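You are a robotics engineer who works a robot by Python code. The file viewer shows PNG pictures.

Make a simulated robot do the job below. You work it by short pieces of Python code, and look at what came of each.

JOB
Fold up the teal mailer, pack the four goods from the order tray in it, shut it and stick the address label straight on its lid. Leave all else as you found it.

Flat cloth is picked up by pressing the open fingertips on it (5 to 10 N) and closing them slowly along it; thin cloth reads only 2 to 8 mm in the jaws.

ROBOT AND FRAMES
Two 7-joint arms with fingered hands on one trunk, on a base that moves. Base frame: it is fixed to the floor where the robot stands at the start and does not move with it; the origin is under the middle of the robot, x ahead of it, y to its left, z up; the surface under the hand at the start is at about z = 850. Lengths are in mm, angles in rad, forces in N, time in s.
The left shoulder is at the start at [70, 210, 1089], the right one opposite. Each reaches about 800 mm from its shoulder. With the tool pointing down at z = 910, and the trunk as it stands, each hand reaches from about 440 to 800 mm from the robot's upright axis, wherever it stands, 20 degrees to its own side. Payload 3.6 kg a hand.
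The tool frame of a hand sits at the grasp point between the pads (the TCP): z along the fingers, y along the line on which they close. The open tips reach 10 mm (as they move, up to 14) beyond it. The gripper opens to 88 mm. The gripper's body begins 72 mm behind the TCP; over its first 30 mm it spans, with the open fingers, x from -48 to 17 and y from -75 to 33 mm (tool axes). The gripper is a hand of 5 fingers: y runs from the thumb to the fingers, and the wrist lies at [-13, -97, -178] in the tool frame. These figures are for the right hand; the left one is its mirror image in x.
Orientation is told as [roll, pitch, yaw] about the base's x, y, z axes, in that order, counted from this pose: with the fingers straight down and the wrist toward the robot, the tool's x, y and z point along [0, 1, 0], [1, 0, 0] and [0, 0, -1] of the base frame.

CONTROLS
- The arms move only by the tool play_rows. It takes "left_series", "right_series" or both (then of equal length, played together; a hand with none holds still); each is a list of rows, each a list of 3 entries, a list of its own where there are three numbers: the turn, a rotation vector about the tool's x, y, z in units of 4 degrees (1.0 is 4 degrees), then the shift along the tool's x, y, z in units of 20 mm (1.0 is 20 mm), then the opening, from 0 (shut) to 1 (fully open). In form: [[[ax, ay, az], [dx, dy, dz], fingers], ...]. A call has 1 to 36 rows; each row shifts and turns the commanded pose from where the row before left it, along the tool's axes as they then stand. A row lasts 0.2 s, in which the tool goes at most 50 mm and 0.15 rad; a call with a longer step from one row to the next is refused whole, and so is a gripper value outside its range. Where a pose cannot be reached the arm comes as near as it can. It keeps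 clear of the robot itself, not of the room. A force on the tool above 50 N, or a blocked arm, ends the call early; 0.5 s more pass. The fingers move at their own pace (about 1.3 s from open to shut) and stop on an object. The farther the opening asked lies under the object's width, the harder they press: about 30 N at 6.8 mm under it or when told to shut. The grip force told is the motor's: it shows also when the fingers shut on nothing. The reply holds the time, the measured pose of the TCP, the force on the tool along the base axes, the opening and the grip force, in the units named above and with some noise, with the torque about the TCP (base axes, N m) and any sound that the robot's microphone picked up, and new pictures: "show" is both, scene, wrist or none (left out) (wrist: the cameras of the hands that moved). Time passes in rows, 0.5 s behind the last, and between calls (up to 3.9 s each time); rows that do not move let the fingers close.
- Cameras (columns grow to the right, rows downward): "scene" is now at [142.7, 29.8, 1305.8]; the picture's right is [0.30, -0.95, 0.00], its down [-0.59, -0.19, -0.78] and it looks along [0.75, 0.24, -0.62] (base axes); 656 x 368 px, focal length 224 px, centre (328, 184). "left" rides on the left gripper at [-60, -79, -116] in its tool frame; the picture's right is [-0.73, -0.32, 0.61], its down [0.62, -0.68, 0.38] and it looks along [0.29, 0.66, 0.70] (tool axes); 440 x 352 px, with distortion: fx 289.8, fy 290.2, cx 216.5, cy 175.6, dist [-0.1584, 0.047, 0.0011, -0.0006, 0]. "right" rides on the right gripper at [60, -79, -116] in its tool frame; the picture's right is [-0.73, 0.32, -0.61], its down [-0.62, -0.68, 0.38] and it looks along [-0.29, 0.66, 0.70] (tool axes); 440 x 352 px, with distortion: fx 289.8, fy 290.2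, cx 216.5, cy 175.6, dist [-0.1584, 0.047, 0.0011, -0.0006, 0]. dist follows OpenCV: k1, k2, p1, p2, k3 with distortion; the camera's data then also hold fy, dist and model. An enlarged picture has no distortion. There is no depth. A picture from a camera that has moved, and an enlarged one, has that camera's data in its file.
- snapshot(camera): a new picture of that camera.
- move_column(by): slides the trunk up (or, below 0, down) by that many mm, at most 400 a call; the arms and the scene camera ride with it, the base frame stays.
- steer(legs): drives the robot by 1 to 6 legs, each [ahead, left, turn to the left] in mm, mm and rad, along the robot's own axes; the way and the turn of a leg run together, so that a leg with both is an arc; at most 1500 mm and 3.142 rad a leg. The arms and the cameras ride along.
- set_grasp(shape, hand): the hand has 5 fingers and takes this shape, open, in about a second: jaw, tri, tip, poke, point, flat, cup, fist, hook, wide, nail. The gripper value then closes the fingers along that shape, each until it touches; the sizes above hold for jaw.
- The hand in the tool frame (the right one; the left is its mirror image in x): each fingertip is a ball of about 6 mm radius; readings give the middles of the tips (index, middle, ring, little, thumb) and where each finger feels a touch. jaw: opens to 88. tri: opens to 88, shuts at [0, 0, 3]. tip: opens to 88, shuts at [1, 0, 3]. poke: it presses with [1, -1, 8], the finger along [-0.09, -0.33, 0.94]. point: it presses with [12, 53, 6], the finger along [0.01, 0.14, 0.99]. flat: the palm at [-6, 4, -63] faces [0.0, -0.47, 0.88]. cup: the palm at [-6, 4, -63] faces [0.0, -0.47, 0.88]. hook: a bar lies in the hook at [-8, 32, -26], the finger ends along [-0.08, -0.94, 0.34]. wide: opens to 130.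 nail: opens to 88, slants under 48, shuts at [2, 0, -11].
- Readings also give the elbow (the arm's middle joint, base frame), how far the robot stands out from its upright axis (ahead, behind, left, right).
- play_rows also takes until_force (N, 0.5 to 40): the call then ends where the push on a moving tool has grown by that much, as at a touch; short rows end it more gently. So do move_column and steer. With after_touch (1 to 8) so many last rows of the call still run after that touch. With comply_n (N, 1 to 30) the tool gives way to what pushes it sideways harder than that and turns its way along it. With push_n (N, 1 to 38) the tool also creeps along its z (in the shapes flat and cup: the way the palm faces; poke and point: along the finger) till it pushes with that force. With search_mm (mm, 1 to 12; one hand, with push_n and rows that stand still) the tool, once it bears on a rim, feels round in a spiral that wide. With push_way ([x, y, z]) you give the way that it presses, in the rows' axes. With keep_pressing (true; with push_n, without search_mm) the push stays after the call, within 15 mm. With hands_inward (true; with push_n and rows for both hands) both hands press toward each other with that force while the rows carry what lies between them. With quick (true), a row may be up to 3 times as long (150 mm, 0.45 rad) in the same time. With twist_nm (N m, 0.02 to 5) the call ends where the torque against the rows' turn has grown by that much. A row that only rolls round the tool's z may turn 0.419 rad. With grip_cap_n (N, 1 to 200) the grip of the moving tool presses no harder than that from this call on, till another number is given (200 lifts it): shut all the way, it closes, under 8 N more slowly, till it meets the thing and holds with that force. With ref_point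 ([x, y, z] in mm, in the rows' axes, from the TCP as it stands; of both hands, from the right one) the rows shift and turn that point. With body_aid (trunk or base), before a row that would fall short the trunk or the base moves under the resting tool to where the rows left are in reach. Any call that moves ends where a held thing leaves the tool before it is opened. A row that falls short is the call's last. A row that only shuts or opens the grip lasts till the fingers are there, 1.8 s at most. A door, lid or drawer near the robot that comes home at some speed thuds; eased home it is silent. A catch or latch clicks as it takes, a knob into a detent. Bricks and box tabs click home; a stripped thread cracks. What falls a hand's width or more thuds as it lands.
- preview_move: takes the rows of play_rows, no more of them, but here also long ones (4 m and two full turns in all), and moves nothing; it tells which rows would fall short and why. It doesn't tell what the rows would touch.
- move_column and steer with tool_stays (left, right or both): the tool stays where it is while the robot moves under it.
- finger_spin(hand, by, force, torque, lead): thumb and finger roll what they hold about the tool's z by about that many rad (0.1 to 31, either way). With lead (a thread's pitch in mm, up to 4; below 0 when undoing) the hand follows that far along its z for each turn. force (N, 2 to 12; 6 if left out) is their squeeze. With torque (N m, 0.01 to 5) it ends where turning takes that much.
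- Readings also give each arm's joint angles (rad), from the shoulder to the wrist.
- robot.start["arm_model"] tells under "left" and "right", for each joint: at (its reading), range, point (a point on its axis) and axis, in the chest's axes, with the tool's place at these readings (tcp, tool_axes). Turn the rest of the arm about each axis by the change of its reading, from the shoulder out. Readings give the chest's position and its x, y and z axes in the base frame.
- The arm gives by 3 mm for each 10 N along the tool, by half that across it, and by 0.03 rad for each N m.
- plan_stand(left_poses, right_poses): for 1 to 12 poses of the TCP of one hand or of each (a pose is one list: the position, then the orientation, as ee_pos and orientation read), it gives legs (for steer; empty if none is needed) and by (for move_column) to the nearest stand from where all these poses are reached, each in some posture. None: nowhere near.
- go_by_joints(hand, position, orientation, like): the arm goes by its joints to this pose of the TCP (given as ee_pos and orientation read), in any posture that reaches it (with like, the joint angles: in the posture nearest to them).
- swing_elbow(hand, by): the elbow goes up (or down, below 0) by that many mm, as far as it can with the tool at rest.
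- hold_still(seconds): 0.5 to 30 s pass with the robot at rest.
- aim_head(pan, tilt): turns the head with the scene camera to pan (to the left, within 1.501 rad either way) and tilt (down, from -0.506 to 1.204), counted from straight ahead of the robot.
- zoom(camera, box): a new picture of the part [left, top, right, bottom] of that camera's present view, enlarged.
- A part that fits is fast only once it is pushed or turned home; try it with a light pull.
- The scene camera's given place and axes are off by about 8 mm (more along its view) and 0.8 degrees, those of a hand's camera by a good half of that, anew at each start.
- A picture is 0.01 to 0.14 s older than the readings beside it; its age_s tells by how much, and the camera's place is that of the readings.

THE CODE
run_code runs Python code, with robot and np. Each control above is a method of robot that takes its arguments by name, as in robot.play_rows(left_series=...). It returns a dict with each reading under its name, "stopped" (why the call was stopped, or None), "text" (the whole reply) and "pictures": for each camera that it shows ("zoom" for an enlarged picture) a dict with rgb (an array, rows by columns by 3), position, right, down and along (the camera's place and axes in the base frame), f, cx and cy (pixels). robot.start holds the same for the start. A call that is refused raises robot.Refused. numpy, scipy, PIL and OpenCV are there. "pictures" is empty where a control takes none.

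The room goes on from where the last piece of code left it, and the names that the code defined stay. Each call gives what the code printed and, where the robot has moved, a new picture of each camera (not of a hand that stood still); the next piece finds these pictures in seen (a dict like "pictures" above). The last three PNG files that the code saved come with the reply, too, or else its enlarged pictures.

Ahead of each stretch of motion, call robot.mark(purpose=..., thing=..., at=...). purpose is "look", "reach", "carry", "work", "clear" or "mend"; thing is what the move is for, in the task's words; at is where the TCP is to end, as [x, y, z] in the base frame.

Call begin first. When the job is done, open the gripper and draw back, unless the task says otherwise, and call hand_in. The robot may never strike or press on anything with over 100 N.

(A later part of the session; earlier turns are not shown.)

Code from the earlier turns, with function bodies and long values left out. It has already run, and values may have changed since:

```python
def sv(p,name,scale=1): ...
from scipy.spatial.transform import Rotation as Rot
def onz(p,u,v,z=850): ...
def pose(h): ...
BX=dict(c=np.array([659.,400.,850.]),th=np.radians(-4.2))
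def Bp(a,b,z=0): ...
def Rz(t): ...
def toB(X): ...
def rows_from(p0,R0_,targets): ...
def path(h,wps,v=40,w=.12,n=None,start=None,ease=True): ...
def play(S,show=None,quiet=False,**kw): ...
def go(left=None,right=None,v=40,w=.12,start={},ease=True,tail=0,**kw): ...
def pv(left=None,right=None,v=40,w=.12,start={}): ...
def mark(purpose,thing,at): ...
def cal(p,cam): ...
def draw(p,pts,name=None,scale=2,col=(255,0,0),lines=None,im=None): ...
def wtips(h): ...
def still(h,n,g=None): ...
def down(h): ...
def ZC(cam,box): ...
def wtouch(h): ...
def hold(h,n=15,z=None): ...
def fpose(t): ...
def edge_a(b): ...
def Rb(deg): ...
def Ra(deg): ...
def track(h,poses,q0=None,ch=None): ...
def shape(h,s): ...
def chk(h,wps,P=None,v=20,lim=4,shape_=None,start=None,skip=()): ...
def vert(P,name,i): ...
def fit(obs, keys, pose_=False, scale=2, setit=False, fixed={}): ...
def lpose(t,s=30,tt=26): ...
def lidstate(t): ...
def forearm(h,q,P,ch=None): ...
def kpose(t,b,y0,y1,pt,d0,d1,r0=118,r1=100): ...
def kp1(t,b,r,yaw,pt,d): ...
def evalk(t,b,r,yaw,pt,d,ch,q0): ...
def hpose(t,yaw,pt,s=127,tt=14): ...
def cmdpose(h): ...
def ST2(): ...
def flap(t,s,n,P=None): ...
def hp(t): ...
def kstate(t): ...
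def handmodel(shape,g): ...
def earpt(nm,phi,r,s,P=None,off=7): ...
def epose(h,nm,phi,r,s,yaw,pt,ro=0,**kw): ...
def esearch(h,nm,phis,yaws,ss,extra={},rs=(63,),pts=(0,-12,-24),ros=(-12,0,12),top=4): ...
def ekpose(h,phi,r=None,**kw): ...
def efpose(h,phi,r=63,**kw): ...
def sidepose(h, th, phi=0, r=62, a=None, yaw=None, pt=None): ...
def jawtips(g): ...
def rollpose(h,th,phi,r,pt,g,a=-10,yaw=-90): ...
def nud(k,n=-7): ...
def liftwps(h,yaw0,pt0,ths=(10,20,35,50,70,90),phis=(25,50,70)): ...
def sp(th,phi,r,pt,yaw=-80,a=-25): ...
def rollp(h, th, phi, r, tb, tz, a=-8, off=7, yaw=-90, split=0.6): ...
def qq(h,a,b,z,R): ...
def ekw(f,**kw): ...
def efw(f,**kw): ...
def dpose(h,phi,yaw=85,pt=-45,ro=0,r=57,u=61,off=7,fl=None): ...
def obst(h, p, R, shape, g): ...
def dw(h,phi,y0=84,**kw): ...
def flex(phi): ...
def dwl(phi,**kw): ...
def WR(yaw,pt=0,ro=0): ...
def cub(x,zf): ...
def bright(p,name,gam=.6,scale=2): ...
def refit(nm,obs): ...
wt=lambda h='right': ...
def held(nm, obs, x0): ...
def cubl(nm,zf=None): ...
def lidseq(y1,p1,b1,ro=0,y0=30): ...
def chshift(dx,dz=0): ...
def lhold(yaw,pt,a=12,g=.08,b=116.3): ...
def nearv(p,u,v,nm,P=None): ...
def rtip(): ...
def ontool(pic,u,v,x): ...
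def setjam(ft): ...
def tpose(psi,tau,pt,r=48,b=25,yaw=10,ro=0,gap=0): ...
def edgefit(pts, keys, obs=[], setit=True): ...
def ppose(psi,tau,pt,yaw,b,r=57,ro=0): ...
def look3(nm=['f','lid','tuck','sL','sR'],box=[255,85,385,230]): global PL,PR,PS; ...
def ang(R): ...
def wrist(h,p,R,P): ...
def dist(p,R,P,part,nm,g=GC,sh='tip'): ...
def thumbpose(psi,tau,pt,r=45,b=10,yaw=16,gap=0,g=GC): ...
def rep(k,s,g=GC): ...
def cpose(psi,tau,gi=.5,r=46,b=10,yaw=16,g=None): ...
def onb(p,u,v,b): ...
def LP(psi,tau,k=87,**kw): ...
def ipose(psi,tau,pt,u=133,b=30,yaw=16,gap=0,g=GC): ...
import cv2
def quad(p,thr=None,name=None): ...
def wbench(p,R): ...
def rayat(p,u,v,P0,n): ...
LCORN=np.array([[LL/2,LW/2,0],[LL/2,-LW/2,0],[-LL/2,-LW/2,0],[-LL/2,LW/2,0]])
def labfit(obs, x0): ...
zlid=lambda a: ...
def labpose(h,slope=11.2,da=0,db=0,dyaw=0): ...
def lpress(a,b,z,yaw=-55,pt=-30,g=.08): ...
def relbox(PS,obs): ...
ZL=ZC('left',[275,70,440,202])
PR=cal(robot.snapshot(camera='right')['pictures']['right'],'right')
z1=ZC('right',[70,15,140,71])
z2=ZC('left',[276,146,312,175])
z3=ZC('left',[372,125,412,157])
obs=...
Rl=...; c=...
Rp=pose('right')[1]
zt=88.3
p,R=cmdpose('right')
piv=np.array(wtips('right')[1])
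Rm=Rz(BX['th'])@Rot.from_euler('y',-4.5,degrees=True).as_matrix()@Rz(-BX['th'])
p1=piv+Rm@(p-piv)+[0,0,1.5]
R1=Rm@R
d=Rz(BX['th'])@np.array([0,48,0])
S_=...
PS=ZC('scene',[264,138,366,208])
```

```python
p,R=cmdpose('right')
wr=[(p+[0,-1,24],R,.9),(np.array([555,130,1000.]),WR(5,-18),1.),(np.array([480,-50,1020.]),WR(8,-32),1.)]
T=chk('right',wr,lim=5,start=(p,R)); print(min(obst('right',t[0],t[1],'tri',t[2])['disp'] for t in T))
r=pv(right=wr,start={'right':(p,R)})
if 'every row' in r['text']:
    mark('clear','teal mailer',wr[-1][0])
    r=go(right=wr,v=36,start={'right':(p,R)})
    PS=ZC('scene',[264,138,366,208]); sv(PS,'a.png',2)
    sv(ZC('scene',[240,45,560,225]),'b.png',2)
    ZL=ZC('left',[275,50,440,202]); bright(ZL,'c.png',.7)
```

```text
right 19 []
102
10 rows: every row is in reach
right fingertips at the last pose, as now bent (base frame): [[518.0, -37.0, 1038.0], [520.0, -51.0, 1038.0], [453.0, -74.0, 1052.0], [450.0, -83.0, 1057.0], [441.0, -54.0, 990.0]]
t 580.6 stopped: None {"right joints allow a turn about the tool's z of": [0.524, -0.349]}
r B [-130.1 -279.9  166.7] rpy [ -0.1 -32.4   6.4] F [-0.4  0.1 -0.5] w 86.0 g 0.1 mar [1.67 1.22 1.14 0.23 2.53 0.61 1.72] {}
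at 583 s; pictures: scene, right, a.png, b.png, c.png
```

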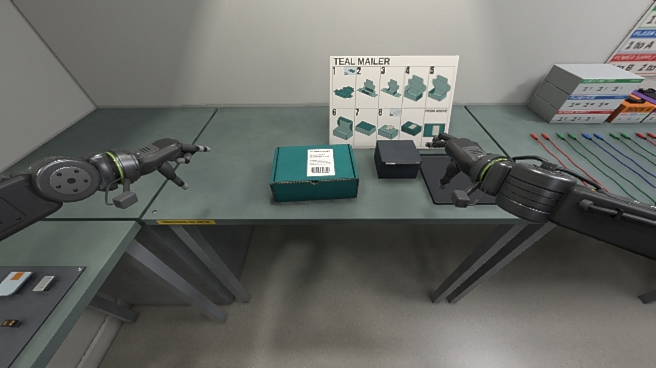

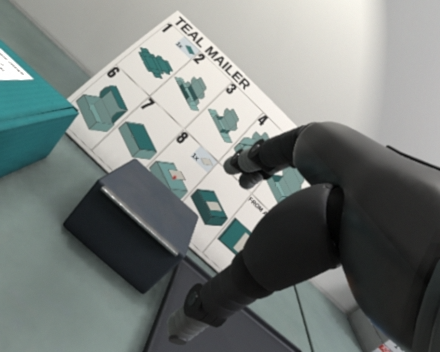

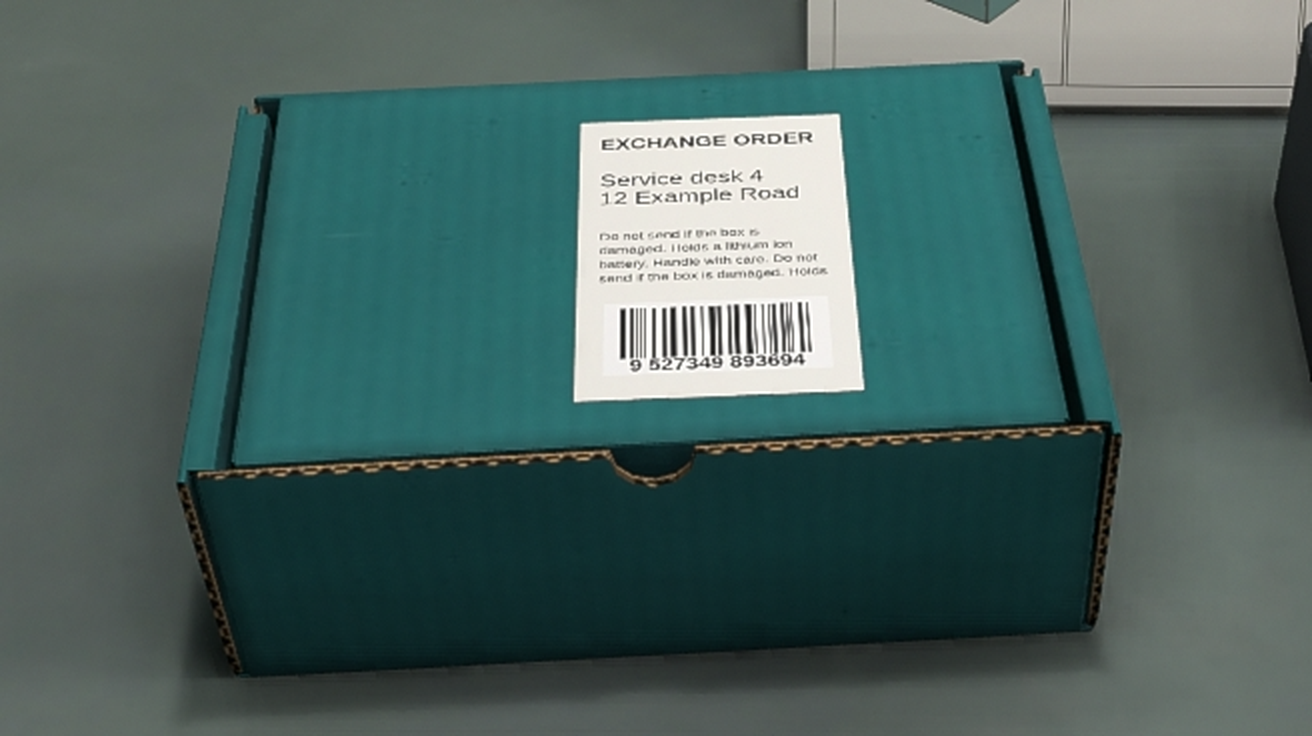

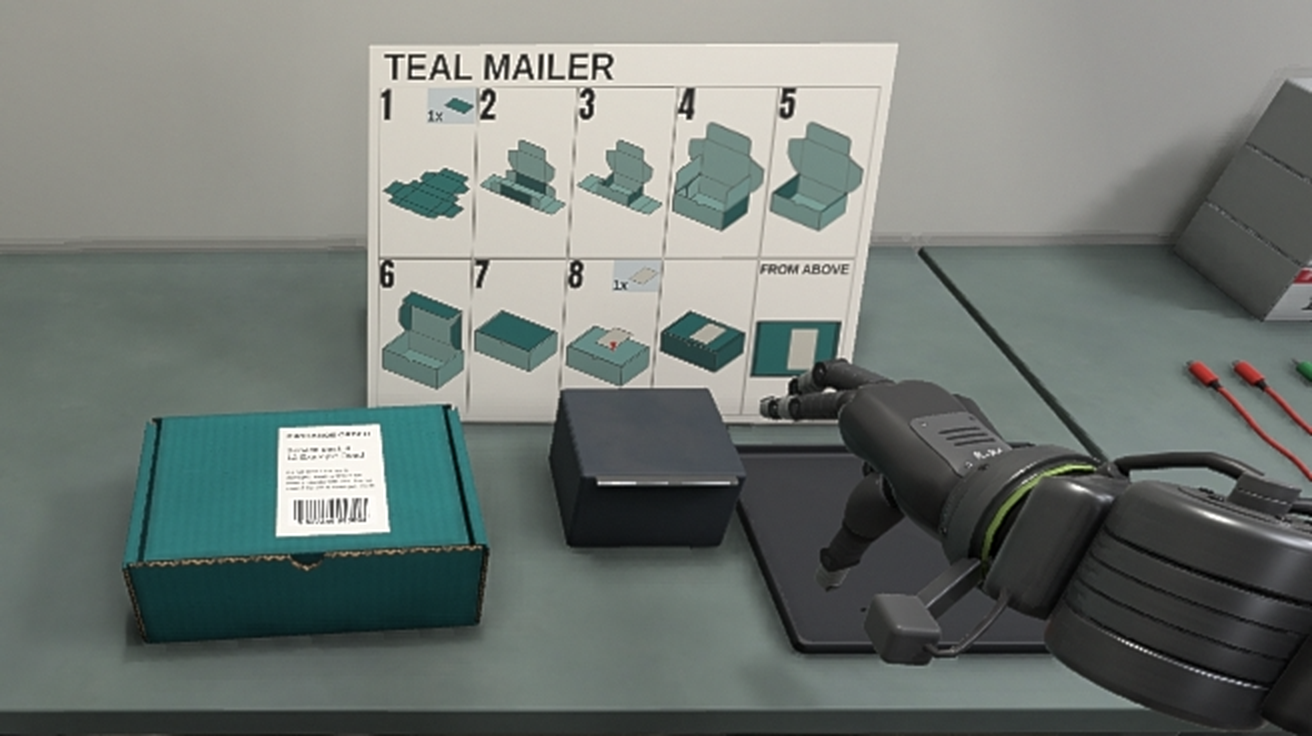

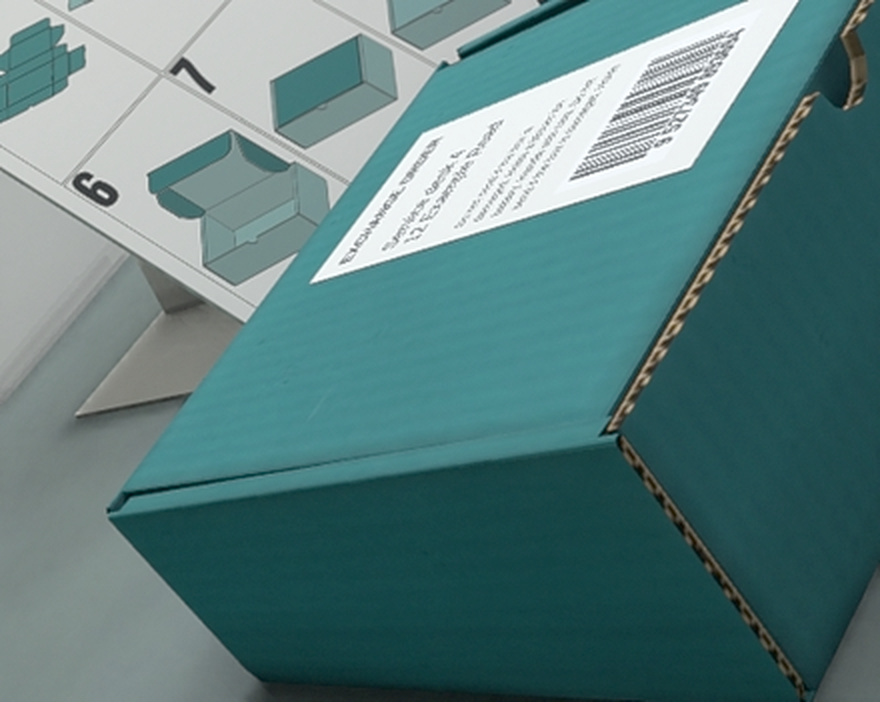

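```python
Hl=cv2.getPerspectiveTransform(np.float32([(281,97),(999,63),(1066,418),(234,464)]),np.float32([(74.75,107),(74.75,-107),(-74.75,-107),(-74.75,107)]))
Q=cv2.perspectiveTransform(np.float32([[(581,124),(839,114),(864,390),(574,402)]]),Hl)[0]; d=(Q[0]+Q[1]-Q[2]-Q[3])/2
print(Q.round(1),Q.mean(0).round(1),'angle',np.degrees(np.arctan2(d[1],d[0])).round(2))
p0=robot.start['pictures']['scene']; p0=cal(dict(p0),'scene')
now=cal(robot.snapshot(camera='scene')['pictures']['scene'],'scene')
pts=[np.array(x,float) for x in([598,-84,922],[601,-86,850],[589.6,-75,924.4],[591.4,24.7,926])]
W2=ZC('scene',[240,45,560,225])
pts+=[onz(W2,795/2,650/2,853),onz(W2,880/2,420/2,852)*0+onz(W2,372/2,418/2,852)]
draw(p0,pts,'a.png',2,col=(255,0,0)); draw(now,pts,'b.png',2,col=(255,0,0))
```

```text
[[ 55.4  18.4]
 [ 54.2 -57.2]
 [-60.5 -55.5]
 [-59.1  20.5]] [ -2.5 -18.4] angle -0.96
at 585 s; pictures: a.png, b.png
```

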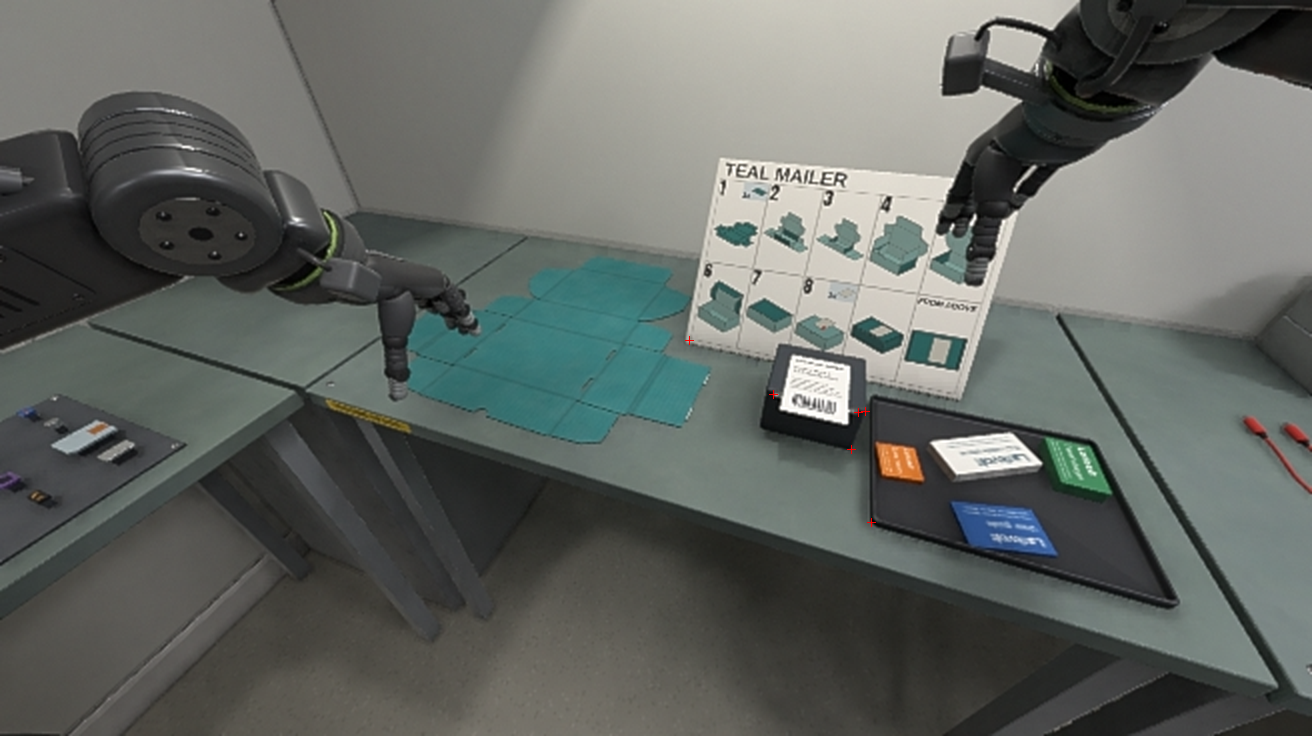

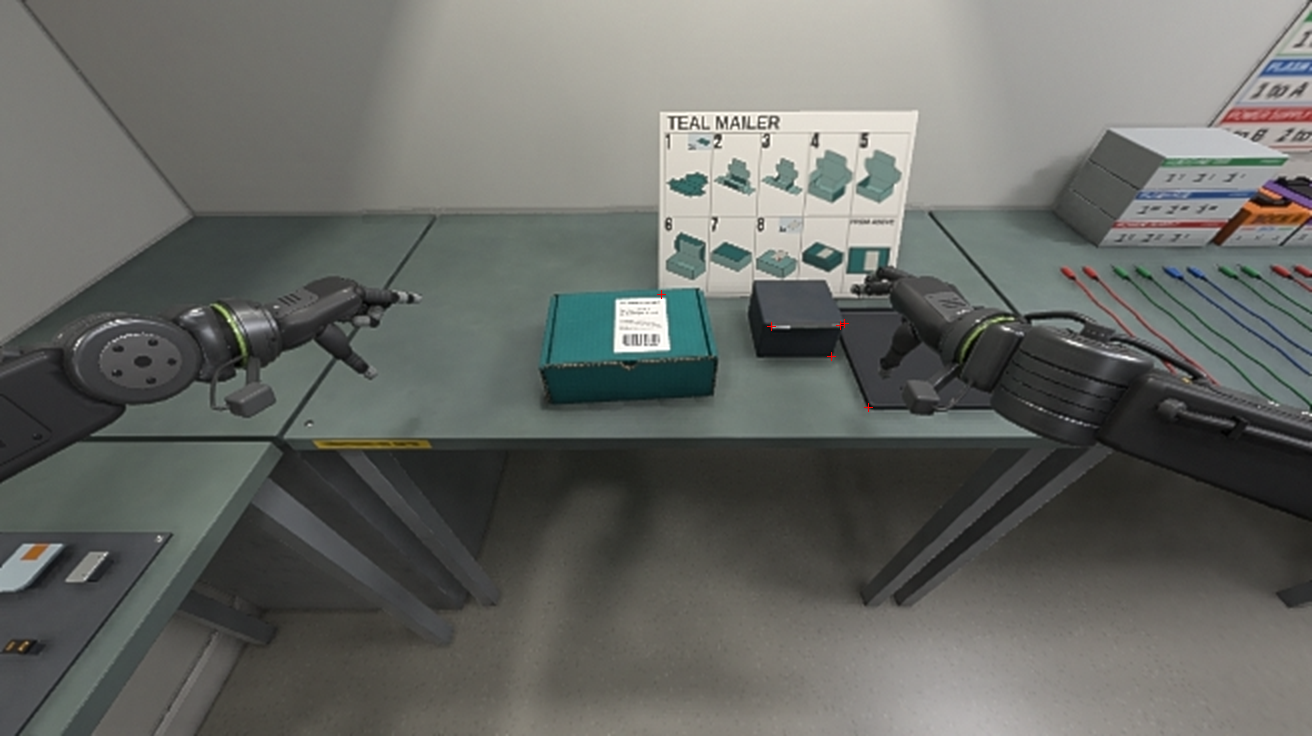

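Request:
hand_in()

```text
Handed in.
```

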